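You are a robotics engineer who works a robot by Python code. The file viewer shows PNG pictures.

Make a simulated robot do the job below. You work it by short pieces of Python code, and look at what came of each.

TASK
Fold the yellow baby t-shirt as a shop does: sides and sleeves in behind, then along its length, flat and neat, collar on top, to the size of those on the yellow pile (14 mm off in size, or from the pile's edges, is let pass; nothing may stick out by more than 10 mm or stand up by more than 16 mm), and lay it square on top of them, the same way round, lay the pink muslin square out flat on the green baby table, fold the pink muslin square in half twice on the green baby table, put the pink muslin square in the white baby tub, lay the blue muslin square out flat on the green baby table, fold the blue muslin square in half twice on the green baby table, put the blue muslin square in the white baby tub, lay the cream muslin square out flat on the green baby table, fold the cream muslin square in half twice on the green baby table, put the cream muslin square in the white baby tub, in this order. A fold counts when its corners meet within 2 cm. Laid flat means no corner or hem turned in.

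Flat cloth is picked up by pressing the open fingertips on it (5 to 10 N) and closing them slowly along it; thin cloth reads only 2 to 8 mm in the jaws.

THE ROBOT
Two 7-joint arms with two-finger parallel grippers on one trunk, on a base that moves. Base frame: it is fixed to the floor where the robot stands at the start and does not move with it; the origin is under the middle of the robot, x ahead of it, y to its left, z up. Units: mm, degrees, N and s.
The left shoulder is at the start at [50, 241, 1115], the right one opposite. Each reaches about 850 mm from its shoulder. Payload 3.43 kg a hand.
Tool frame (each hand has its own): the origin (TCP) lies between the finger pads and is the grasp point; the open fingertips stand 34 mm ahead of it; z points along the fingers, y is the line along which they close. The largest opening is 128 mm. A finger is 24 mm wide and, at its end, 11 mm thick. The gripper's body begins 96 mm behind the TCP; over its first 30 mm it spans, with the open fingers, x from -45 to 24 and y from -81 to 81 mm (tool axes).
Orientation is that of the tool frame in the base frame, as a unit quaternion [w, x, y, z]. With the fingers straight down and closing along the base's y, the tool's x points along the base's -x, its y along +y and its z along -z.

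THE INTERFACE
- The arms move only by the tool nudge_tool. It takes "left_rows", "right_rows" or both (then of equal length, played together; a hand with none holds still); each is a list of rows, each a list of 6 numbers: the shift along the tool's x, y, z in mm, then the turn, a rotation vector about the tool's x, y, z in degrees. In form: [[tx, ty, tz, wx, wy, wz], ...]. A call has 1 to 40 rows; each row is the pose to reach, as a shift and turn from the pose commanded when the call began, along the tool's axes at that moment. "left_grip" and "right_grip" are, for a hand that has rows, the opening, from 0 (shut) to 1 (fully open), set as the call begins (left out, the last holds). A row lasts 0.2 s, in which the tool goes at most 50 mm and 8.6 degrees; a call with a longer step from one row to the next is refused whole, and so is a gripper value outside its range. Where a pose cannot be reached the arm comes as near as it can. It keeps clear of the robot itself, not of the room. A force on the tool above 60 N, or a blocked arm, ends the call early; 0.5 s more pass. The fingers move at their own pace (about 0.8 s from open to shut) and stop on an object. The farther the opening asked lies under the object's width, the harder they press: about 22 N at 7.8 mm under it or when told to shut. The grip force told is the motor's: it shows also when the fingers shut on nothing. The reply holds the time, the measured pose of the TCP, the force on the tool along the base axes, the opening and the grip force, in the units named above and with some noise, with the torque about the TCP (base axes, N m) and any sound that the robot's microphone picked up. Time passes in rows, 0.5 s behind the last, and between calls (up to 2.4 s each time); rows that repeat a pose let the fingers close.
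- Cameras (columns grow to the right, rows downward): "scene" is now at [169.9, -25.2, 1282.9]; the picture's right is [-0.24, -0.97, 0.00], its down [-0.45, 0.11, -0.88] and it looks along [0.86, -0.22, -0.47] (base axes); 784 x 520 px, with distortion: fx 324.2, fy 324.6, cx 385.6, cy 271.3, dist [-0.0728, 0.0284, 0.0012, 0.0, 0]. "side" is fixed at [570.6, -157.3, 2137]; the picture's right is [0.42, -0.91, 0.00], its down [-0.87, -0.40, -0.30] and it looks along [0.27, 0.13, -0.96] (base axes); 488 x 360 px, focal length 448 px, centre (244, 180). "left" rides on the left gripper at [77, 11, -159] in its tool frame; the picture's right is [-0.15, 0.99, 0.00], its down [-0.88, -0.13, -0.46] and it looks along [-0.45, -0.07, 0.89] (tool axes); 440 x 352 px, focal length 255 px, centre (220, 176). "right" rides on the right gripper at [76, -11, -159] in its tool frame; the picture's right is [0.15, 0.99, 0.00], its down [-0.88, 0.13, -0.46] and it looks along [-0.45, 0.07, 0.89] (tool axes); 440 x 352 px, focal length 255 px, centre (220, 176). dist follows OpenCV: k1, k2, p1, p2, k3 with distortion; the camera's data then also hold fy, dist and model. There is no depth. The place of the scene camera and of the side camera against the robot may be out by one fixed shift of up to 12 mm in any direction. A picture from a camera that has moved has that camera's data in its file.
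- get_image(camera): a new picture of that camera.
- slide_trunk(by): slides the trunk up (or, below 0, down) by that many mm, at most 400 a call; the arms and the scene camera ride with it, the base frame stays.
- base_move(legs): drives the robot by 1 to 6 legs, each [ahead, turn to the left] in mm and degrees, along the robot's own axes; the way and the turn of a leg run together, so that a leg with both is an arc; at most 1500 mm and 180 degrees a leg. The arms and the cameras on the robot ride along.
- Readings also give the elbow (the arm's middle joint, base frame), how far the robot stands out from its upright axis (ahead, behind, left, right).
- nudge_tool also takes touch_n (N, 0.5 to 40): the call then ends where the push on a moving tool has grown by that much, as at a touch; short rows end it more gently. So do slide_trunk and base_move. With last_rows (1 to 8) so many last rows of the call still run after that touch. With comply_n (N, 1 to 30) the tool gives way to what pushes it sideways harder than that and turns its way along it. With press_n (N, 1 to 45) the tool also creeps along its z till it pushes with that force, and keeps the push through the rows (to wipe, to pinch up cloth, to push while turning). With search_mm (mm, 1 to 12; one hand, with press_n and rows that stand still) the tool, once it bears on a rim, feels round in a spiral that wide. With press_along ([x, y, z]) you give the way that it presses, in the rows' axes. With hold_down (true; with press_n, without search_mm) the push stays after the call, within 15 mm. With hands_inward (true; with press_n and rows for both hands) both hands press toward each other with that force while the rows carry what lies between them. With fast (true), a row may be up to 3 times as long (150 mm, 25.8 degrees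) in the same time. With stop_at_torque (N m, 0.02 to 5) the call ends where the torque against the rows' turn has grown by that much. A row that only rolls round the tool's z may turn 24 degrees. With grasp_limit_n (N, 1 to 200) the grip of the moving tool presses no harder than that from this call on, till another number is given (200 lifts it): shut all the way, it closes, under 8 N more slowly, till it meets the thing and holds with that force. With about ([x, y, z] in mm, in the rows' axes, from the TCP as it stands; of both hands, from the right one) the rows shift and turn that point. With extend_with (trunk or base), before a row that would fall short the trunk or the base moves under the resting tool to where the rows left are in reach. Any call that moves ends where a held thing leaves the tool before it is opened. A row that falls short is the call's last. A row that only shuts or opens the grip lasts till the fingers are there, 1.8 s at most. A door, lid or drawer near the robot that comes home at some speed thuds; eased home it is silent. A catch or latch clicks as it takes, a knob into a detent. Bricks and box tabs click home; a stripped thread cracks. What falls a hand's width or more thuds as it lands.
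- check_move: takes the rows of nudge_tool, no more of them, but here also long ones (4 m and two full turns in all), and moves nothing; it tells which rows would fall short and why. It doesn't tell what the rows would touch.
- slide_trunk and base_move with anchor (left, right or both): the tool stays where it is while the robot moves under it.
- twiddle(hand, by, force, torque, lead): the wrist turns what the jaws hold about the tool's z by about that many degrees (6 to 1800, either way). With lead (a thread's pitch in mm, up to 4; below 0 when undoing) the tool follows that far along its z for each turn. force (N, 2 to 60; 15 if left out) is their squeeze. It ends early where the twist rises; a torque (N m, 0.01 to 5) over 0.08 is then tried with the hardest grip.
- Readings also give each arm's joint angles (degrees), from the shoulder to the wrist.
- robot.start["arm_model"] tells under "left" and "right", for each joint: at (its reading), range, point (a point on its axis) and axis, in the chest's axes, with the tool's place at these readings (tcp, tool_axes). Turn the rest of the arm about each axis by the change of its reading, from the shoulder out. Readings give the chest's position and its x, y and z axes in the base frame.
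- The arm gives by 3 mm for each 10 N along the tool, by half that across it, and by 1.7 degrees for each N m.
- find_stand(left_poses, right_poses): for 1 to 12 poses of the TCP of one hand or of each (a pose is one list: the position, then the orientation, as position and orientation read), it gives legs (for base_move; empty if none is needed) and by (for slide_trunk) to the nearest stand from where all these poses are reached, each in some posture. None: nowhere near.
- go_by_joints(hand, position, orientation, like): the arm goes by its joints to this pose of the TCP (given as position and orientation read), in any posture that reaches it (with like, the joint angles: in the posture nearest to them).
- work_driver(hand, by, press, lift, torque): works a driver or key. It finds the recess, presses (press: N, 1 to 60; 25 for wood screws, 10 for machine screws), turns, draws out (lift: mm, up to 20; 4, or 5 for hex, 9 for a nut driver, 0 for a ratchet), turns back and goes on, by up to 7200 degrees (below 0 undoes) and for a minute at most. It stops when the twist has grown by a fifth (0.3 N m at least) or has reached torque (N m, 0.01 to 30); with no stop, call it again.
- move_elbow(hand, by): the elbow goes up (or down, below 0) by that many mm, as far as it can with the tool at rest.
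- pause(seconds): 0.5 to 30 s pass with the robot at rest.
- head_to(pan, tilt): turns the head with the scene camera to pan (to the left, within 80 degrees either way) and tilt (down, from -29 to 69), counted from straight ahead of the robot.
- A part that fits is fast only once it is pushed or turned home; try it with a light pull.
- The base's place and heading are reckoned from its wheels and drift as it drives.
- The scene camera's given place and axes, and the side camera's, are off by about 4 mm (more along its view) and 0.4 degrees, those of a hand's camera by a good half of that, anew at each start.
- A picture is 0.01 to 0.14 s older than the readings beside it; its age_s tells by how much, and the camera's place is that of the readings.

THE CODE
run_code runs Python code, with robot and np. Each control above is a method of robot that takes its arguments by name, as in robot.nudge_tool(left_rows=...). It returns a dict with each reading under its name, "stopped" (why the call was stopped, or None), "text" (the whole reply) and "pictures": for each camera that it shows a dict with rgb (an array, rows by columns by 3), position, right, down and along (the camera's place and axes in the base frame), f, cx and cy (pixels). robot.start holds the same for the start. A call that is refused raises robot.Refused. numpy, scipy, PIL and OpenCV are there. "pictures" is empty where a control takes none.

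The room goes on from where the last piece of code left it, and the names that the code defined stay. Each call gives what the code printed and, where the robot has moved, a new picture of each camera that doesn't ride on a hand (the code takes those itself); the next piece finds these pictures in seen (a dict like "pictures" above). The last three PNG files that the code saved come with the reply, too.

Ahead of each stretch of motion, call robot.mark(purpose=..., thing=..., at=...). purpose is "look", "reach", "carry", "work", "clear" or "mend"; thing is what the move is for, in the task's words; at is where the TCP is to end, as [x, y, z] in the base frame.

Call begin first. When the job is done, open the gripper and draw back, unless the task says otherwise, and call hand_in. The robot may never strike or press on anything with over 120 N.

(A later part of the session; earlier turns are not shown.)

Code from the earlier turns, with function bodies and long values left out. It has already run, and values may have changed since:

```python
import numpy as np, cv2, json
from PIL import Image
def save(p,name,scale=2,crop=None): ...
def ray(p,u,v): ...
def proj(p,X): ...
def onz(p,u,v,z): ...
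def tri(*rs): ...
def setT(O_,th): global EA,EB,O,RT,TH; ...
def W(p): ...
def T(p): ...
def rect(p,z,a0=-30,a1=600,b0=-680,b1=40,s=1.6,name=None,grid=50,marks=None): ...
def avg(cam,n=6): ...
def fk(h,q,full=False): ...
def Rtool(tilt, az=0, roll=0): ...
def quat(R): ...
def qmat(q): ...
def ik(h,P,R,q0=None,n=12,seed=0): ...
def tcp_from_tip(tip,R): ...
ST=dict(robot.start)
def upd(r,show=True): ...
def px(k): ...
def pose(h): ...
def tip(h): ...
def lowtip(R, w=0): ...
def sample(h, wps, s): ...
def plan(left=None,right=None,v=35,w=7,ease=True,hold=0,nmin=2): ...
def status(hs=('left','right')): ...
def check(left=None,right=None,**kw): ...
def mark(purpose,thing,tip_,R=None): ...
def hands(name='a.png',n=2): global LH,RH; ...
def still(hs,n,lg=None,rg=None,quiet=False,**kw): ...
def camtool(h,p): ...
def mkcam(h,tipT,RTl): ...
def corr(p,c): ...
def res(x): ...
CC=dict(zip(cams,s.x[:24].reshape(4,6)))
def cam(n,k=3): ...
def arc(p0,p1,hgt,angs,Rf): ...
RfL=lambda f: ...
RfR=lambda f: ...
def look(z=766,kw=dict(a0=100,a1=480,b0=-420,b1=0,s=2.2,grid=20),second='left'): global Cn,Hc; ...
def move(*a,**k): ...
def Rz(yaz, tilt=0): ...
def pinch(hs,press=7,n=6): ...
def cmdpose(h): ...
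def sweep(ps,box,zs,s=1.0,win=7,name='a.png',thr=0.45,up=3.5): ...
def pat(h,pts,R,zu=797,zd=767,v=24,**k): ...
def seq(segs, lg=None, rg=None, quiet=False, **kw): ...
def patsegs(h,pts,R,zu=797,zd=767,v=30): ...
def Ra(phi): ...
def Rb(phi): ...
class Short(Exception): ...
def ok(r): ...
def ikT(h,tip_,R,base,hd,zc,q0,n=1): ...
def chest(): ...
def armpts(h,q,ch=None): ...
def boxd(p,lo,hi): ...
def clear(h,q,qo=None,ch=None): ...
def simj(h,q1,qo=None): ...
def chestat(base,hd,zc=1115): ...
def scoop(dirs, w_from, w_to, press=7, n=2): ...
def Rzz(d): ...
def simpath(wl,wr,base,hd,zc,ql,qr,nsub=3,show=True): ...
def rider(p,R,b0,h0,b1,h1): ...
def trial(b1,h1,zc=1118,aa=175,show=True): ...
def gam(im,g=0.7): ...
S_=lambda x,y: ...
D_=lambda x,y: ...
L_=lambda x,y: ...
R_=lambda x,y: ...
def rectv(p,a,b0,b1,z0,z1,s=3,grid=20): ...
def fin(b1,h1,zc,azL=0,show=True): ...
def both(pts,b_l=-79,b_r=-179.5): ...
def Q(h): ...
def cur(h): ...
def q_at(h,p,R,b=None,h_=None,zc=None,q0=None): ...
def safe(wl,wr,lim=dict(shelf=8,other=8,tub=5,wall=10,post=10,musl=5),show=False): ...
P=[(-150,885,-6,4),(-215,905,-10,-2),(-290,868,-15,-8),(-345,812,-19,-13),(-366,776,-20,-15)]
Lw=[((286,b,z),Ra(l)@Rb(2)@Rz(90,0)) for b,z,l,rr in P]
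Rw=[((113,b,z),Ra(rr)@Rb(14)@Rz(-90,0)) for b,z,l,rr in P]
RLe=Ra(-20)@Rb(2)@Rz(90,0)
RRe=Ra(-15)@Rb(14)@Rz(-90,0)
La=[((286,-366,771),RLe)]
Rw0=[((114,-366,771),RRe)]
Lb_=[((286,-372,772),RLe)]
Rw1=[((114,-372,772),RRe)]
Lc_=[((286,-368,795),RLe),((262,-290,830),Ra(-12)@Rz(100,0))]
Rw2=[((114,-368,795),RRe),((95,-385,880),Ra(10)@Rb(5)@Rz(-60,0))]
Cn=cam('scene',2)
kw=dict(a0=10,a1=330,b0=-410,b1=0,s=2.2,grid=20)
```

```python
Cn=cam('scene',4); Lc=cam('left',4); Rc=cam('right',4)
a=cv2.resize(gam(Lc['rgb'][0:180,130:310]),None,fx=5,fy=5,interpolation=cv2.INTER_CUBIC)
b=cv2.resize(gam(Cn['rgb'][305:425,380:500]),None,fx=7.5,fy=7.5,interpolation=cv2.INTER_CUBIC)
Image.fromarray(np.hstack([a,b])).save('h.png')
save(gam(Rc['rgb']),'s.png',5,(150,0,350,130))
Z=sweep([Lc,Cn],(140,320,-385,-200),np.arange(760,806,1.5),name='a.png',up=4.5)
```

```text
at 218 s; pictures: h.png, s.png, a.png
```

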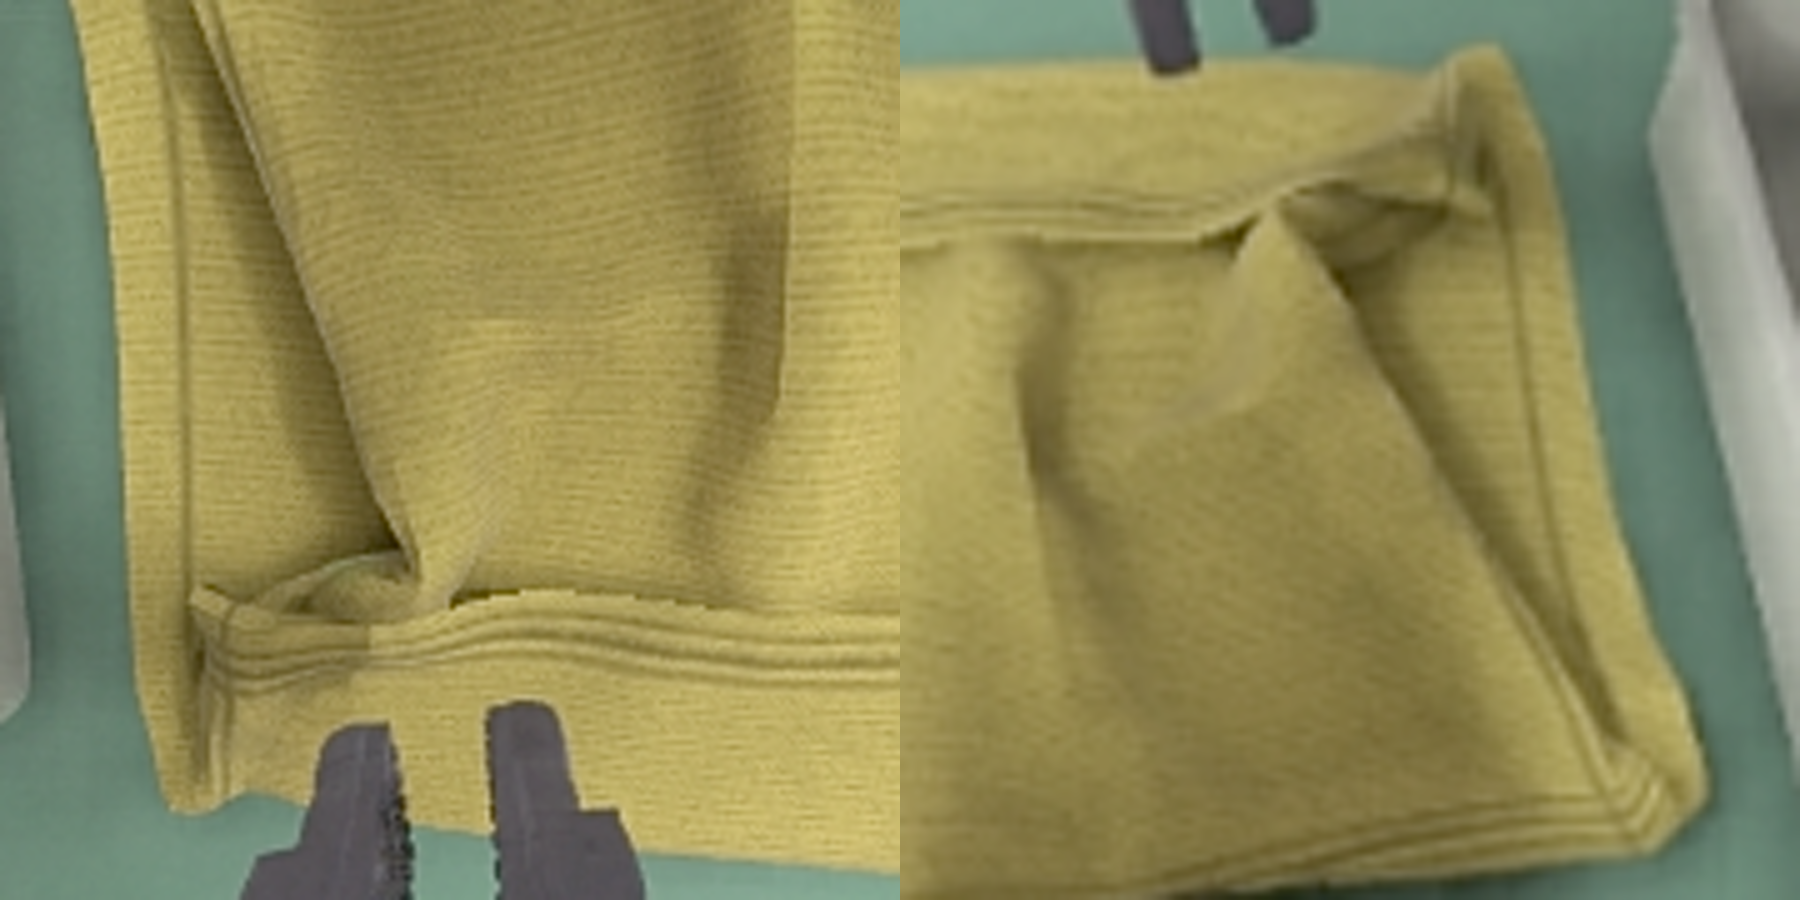

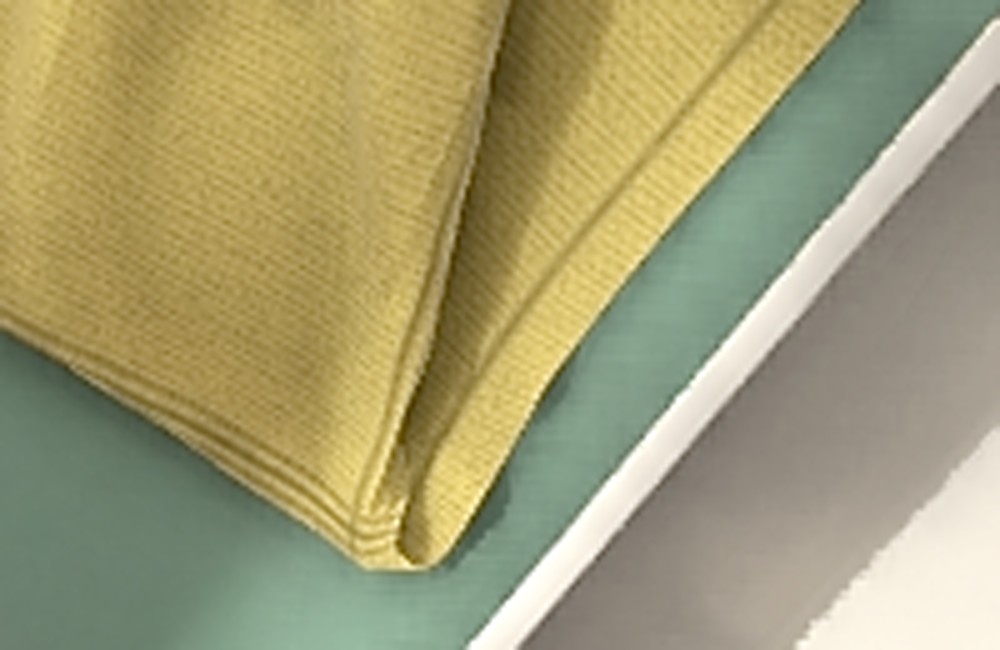

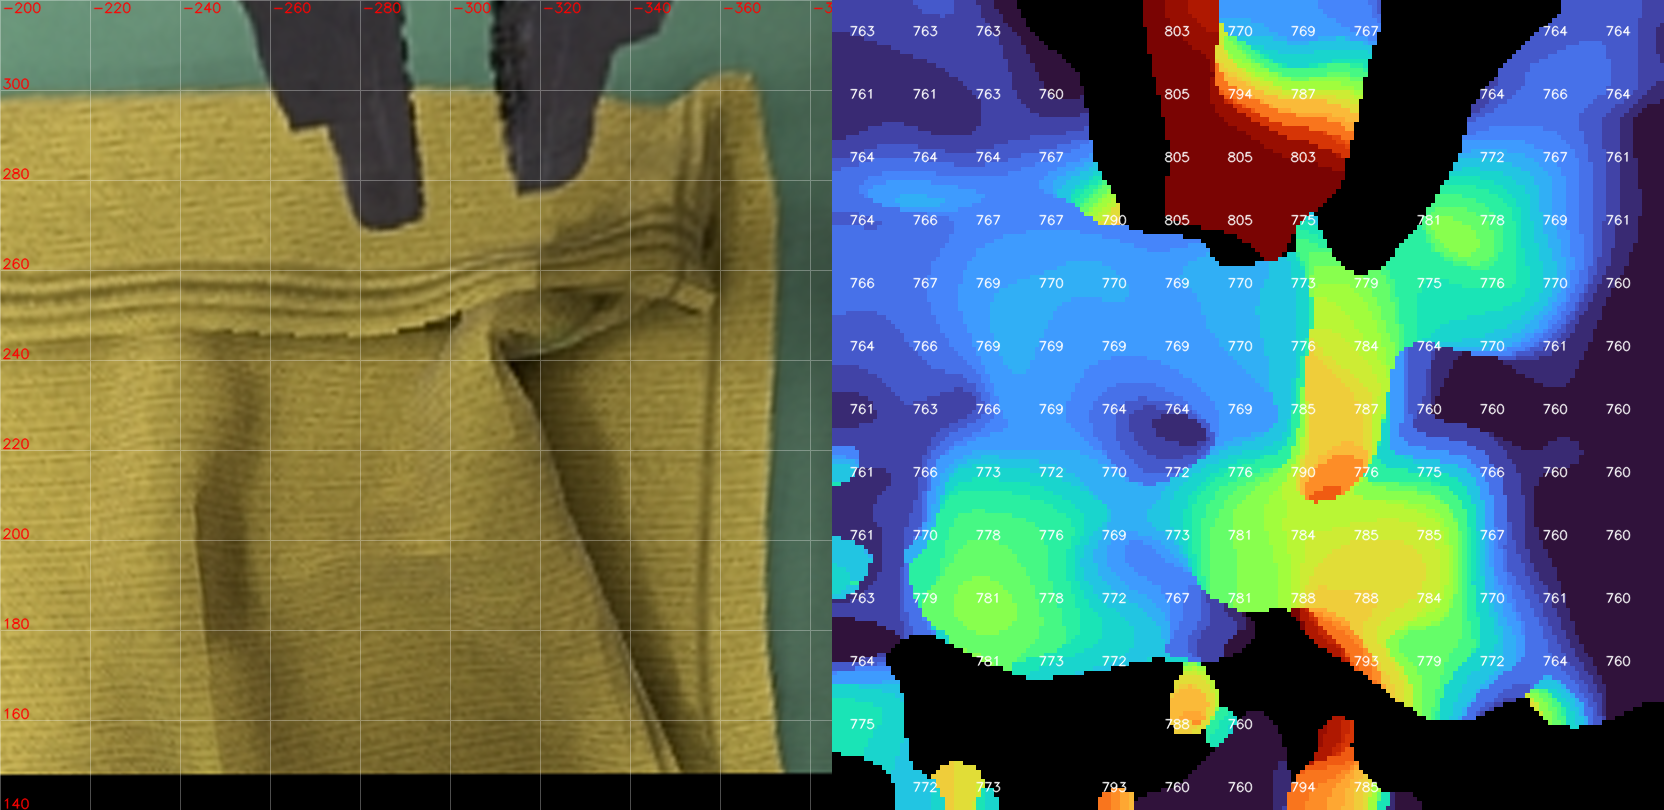

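```python
Rw_=Ra(-8)@Rz(76,0)
mark('mend','yellow baby t-shirt',(222,-321,771),Rw_)
Lw=[((226,-319,805),Rw_),((222,-320,771),Rw_)]
safe(Lw,None)
r=ok(move(left=Lw,lg=26,v=20,w=8))
hands('h.png')
```

```text
{'shelf': 39.0, 'musl': 64.0, 'tub': 50.0, 'table': 6.0, 'wall': 243.0, 'post': 278.0, 'pile': 141.0, 'other': 46.0}
["left joints allow a turn about the tool's z of: [50.0, -290.0]"]
left tip [ 221.7 -320.5  771.6] z [0.0, -0.14, -0.99] w 25.8 gf 0.0 F [-0.2  0.2  2.6] q [84.0, 1.0, -97.0, 76.0, -92.0, 74.0, -118.0] el [ 131.    1. 1082.]
at 219 s; pictures: scene, side, h.png
```

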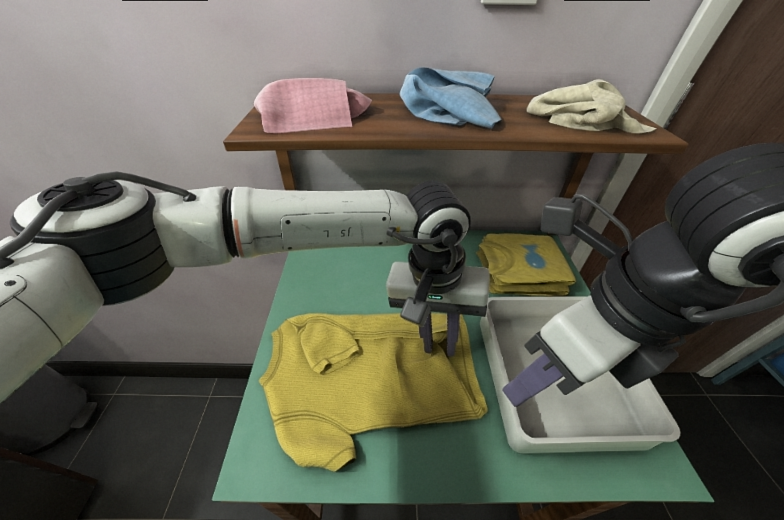

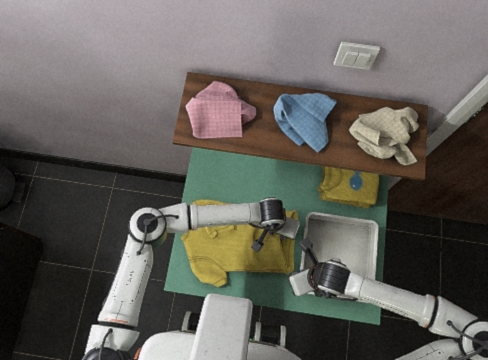

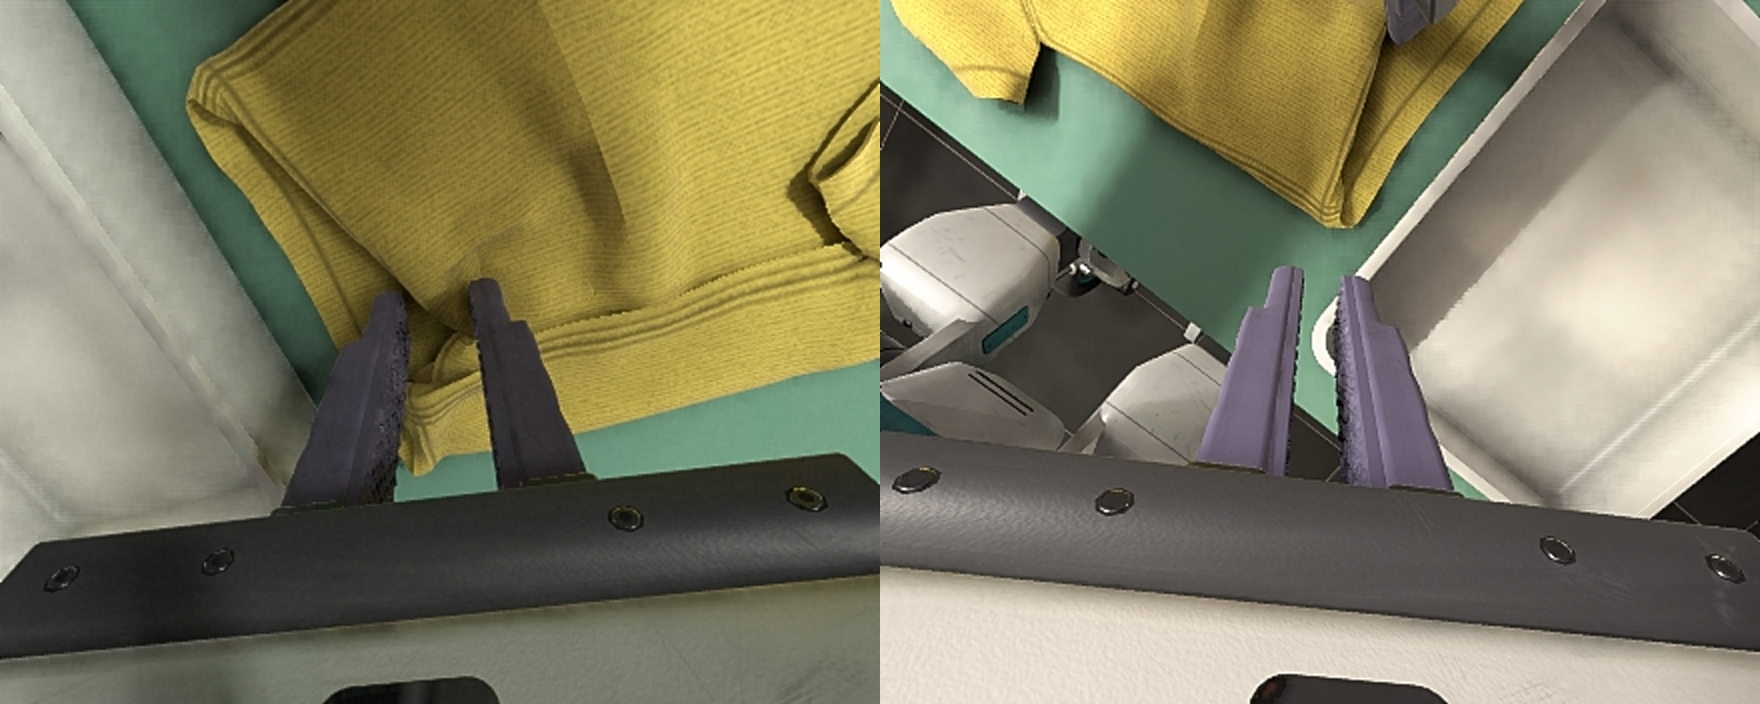

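```python
still(['left'],2,lg=0,quiet=True); print(ST['left_width'])
Rw2=Ra(-15)@Rz(88,0)
Lw=[((224,-340,773),Ra(-12)@Rz(82,0)),((225,-356,770),Rw2)]
safe(Lw,None)
if ST['left_width']>0.8: r=ok(move(left=Lw,v=14))
hands('h.png')
```

```text
['left_mean force: [-0.18, -0.05, 2.38]', 'right_mean force: [0.06, -0.63, 0.89]']
2.0
{'shelf': 76.0, 'musl': 105.0, 'tub': 16.0, 'table': 3.0, 'wall': 280.0, 'post': 316.0, 'pile': 122.0, 'other': 50.0}
["left joints allow a turn about the tool's z of: [60.0, -280.0]"]
left tip [ 225.2 -356.6  771.1] z [0.0, -0.26, -0.97] w 2.0 gf 22.0 F [ 0.7 -0.6 -0.1] q [82.0, -0.0, -95.0, 74.0, -93.0, 69.0, -108.0] el [ 128.   -6. 1070.]
at 222 s; pictures: scene, side, h.png
```

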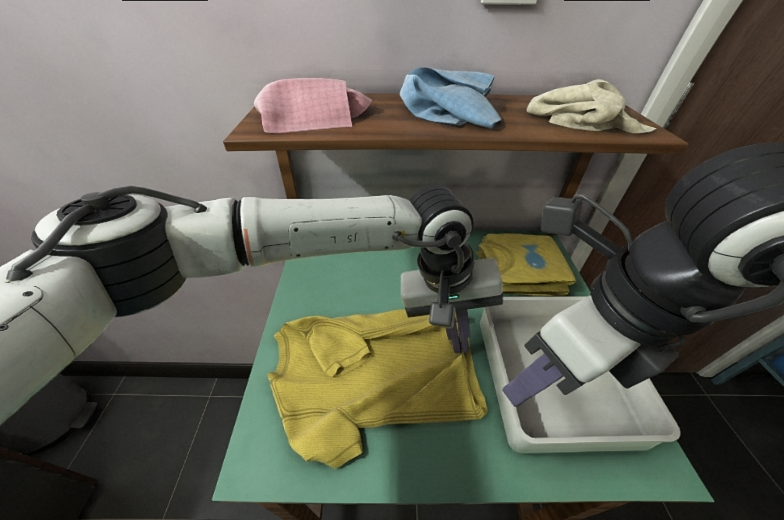

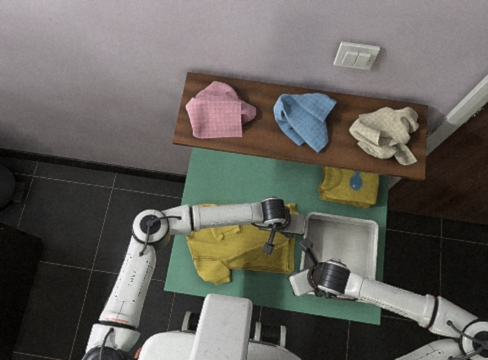

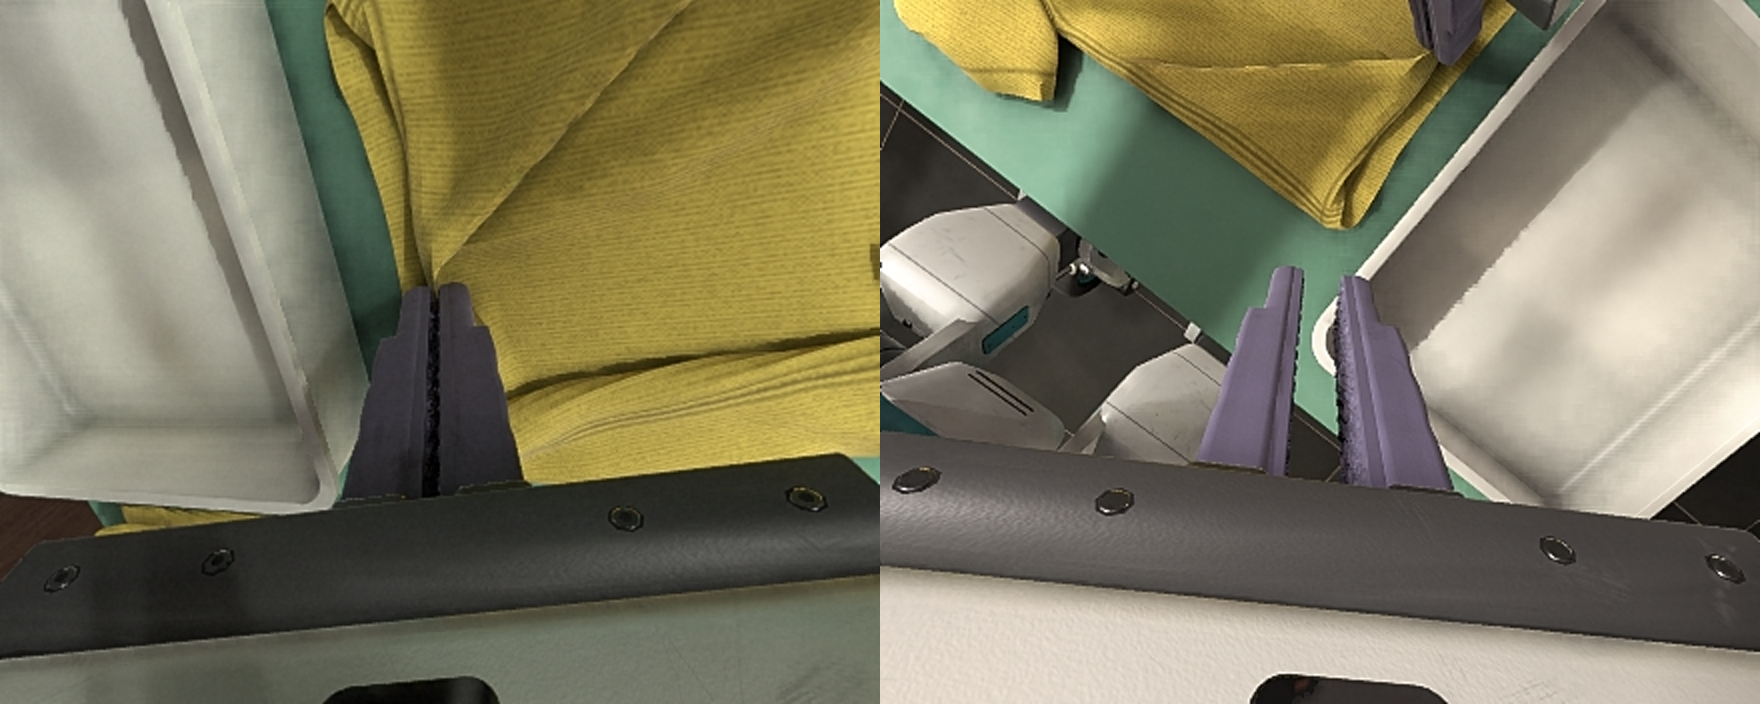

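```python
mark('clear','yellow baby t-shirt',(225,-300,835),Rw2)
L1=[((225,-356,770),Rw2)]; L2=[((225,-372,769),Ra(-20)@Rz(88,0))]; L3=[((225,-368,795),Ra(-20)@Rz(88,0)),((250,-300,850),Ra(-10)@Rz(100,0))]
safe(L1+L2+L3,None,lim=dict(shelf=8,other=8,tub=-1))
r=ok(seq([dict(left=L1),dict(left=L2,v=10),dict(left=L3,v=28)],lg=14))
Cn=cam('scene',2); hands('h.png')
kw=dict(a0=10,a1=330,b0=-410,b1=0,s=2.2,grid=20)
Image.fromarray(np.hstack([rect(Cn,767,**kw),rect(corr(LH,CC['left']),767,**kw)])).save('a.png')
```

```text
{'shelf': 50.0, 'musl': 75.0, 'tub': 1.0, 'table': 0.0, 'wall': 254.0, 'post': 297.0, 'pile': 115.0, 'other': 38.0}
t 225.2 rows 14
left tip [ 249.8 -299.2  849.9] z [0.0, -0.18, -0.98] w 14.0 gf 0.0 F [ 1.4 -0.2  0.3] q [90.0, 6.0, -90.0, 76.0, -86.0, 80.0, -99.0] el [ 133.   25. 1117.]
at 225 s; pictures: scene, side, h.png, a.png
```

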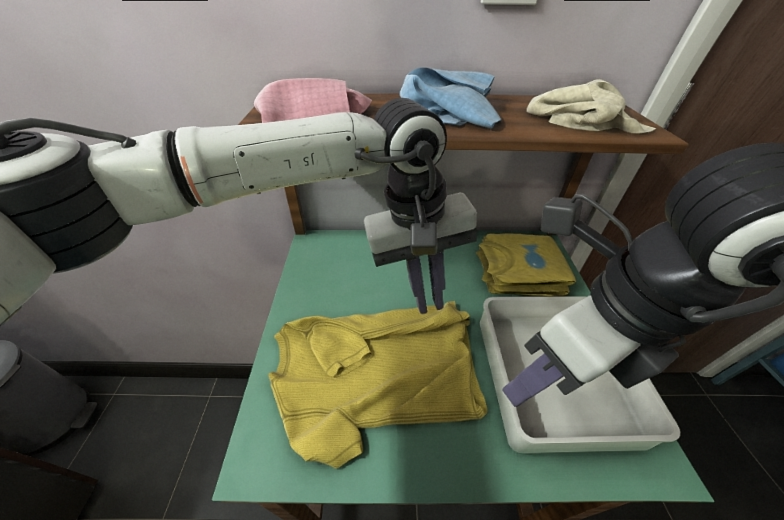

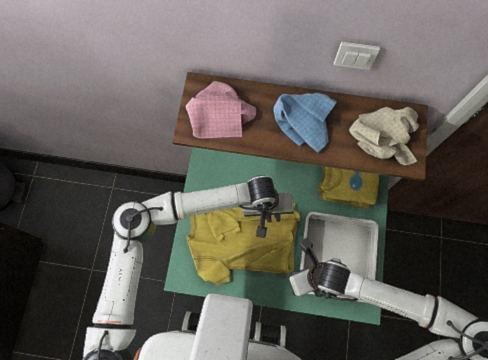

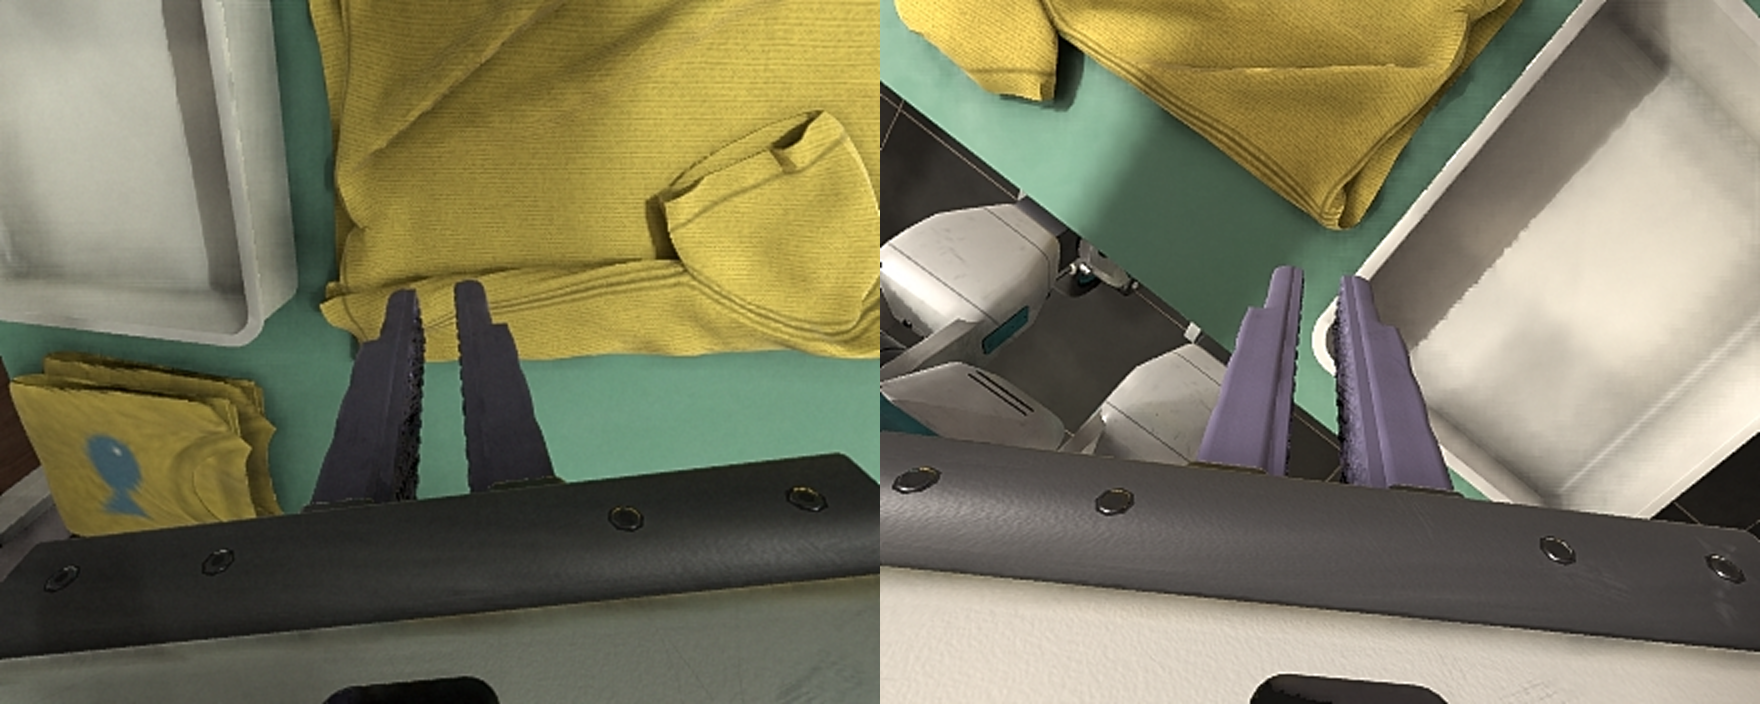

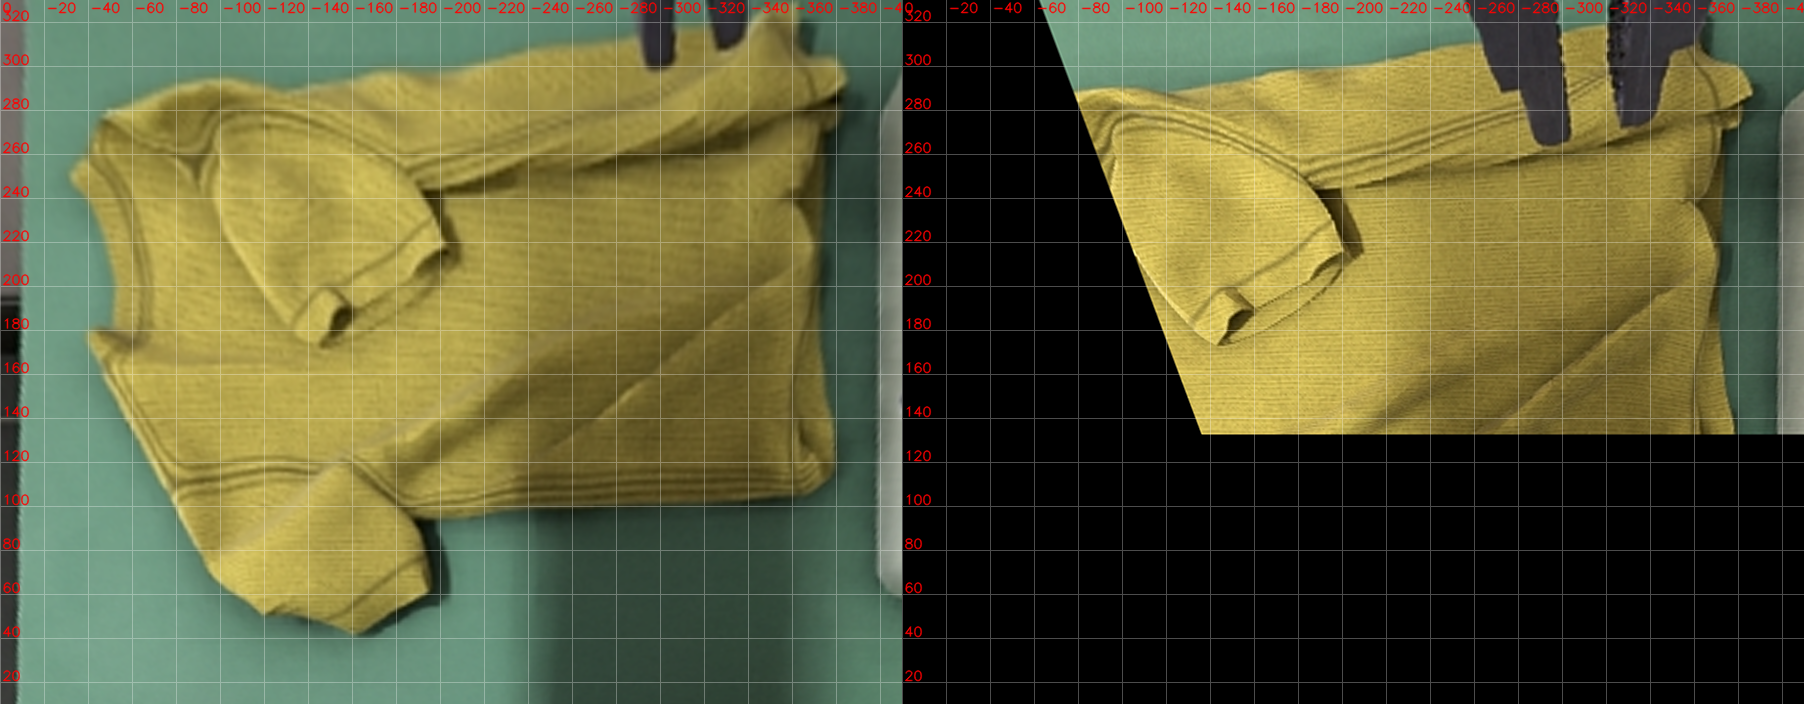

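```python
RLs=Rb(2)@Rz(180,0); RRh=Rb(10)@Rz(0,0)
mark('mend','yellow baby t-shirt',(282,-85,810),RLs)
Lw=[((255,-180,850),Ra(-8)@Rz(140,0)),((278,-85,815),RLs)]
Rw=[((170,-380,870),Ra(5)@Rb(8)@Rz(-30,0)),((300,-347,820),RRh)]
safe(Lw,Rw)
r=ok(move(Lw,Rw,lg=26,rg=20,v=35,w=8))
Cn=cam('scene',2); hands('h.png'); Lc=corr(LH,CC['left']); Rc=corr(RH,CC['right'])
kw=dict(a0=200,a1=350,b0=-400,b1=-10,s=3.5,grid=20)
Image.fromarray(np.vstack([rect(Cn,770,**kw),np.hstack([rect(Lc,770,**{**kw,'b0':-210}),rect(Rc,770,**{**kw,'b1':-210})])[:,:1365]])).save('a.png')
```

```text
{'shelf': 29.0, 'musl': 56.0, 'tub': 22.0, 'table': 52.0, 'wall': 212.0, 'post': 190.0, 'pile': 80.0, 'other': 38.0}
["left joints allow a turn about the tool's z of: [140.0, -200.0]", "right joints allow a turn about the tool's z of: [200.0, -140.0]"]
left tip [278.5 -84.6 813.9] z [0.04, -0.0, -1.0] w 26.0 gf 0.1 F [-0.9 -0.2  2. ] q [91.0, 32.0, -98.0, 90.0, -91.0, 82.0, -31.0] el [  97.  161. 1120.]
right tip [ 300.5 -347.2  819.4] z [0.17, -0.0, -0.99] w 19.6 gf 0.1 F [ 0.5 -0.1 -0.3] q [104.0, 26.0, -115.0, 93.0, -87.0, 67.0, -25.0] el [  99. -588. 1178.]
at 228 s; pictures: scene, side, h.png, a.png
```

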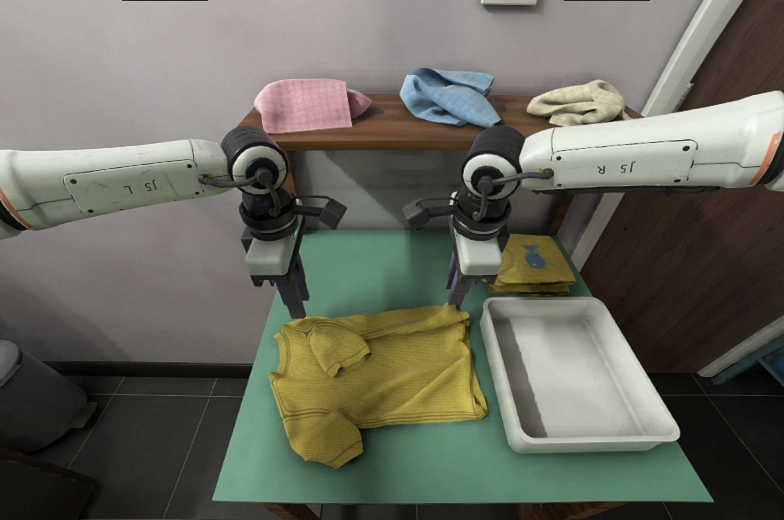

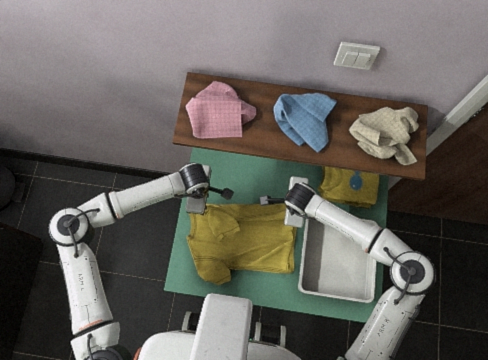

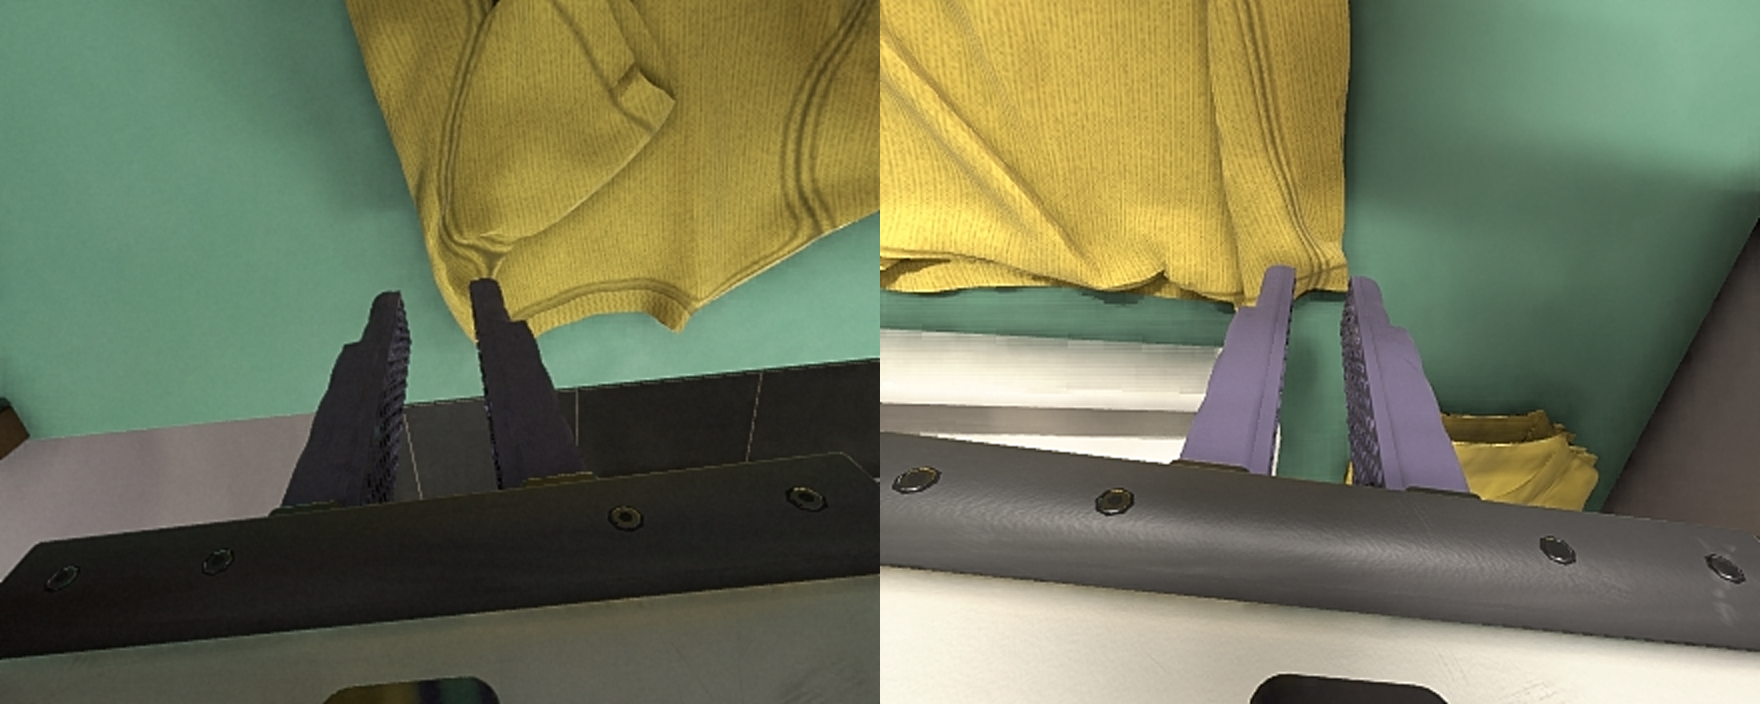

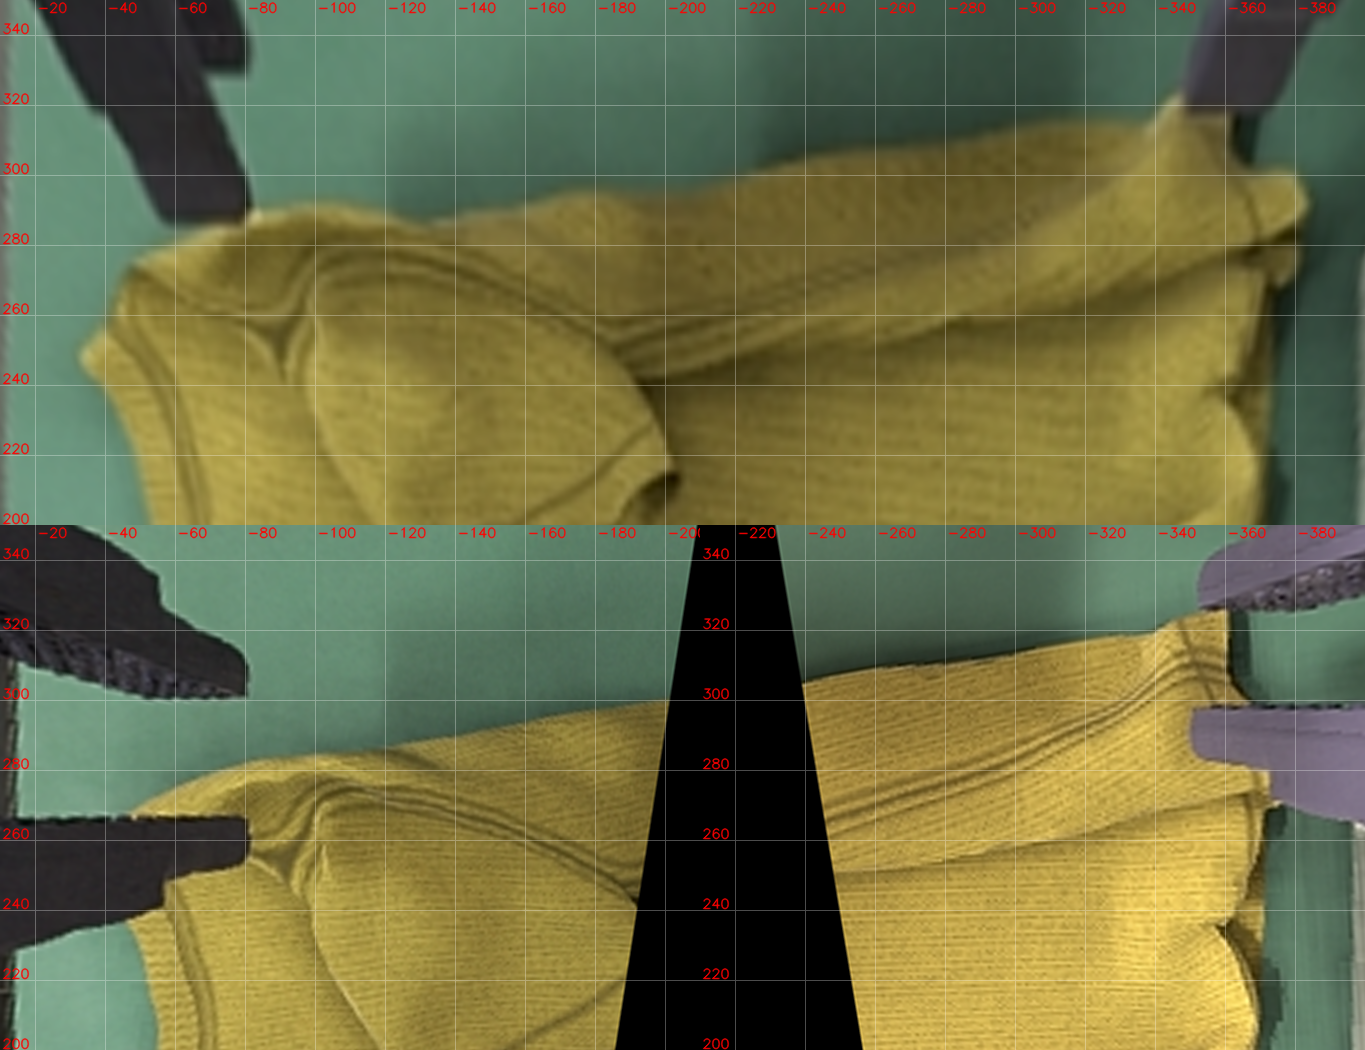

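```python
Cn=cam('scene',4); Lc=cam('left',4); Rc=cam('right',4); Sd=cam('side',4)
a=cv2.resize(gam(Rc['rgb'][80:180,160:260]),None,fx=9,fy=9,interpolation=cv2.INTER_CUBIC)
b=cv2.resize(gam(Cn['rgb'][290:340,425:475]),None,fx=18,fy=18,interpolation=cv2.INTER_CUBIC)
Image.fromarray(np.hstack([a,b])).save('h.png')
Z=sweep([Rc,Cn],(240,340,-390,-260),np.arange(760,806,1.5),name='a.png',up=6,win=5)
Z=sweep([Lc,Cn],(200,310,-190,-20),np.arange(760,806,1.5),name='s.png',up=5,win=5)
```

```text
at 228 s; pictures: h.png, a.png, s.png
```

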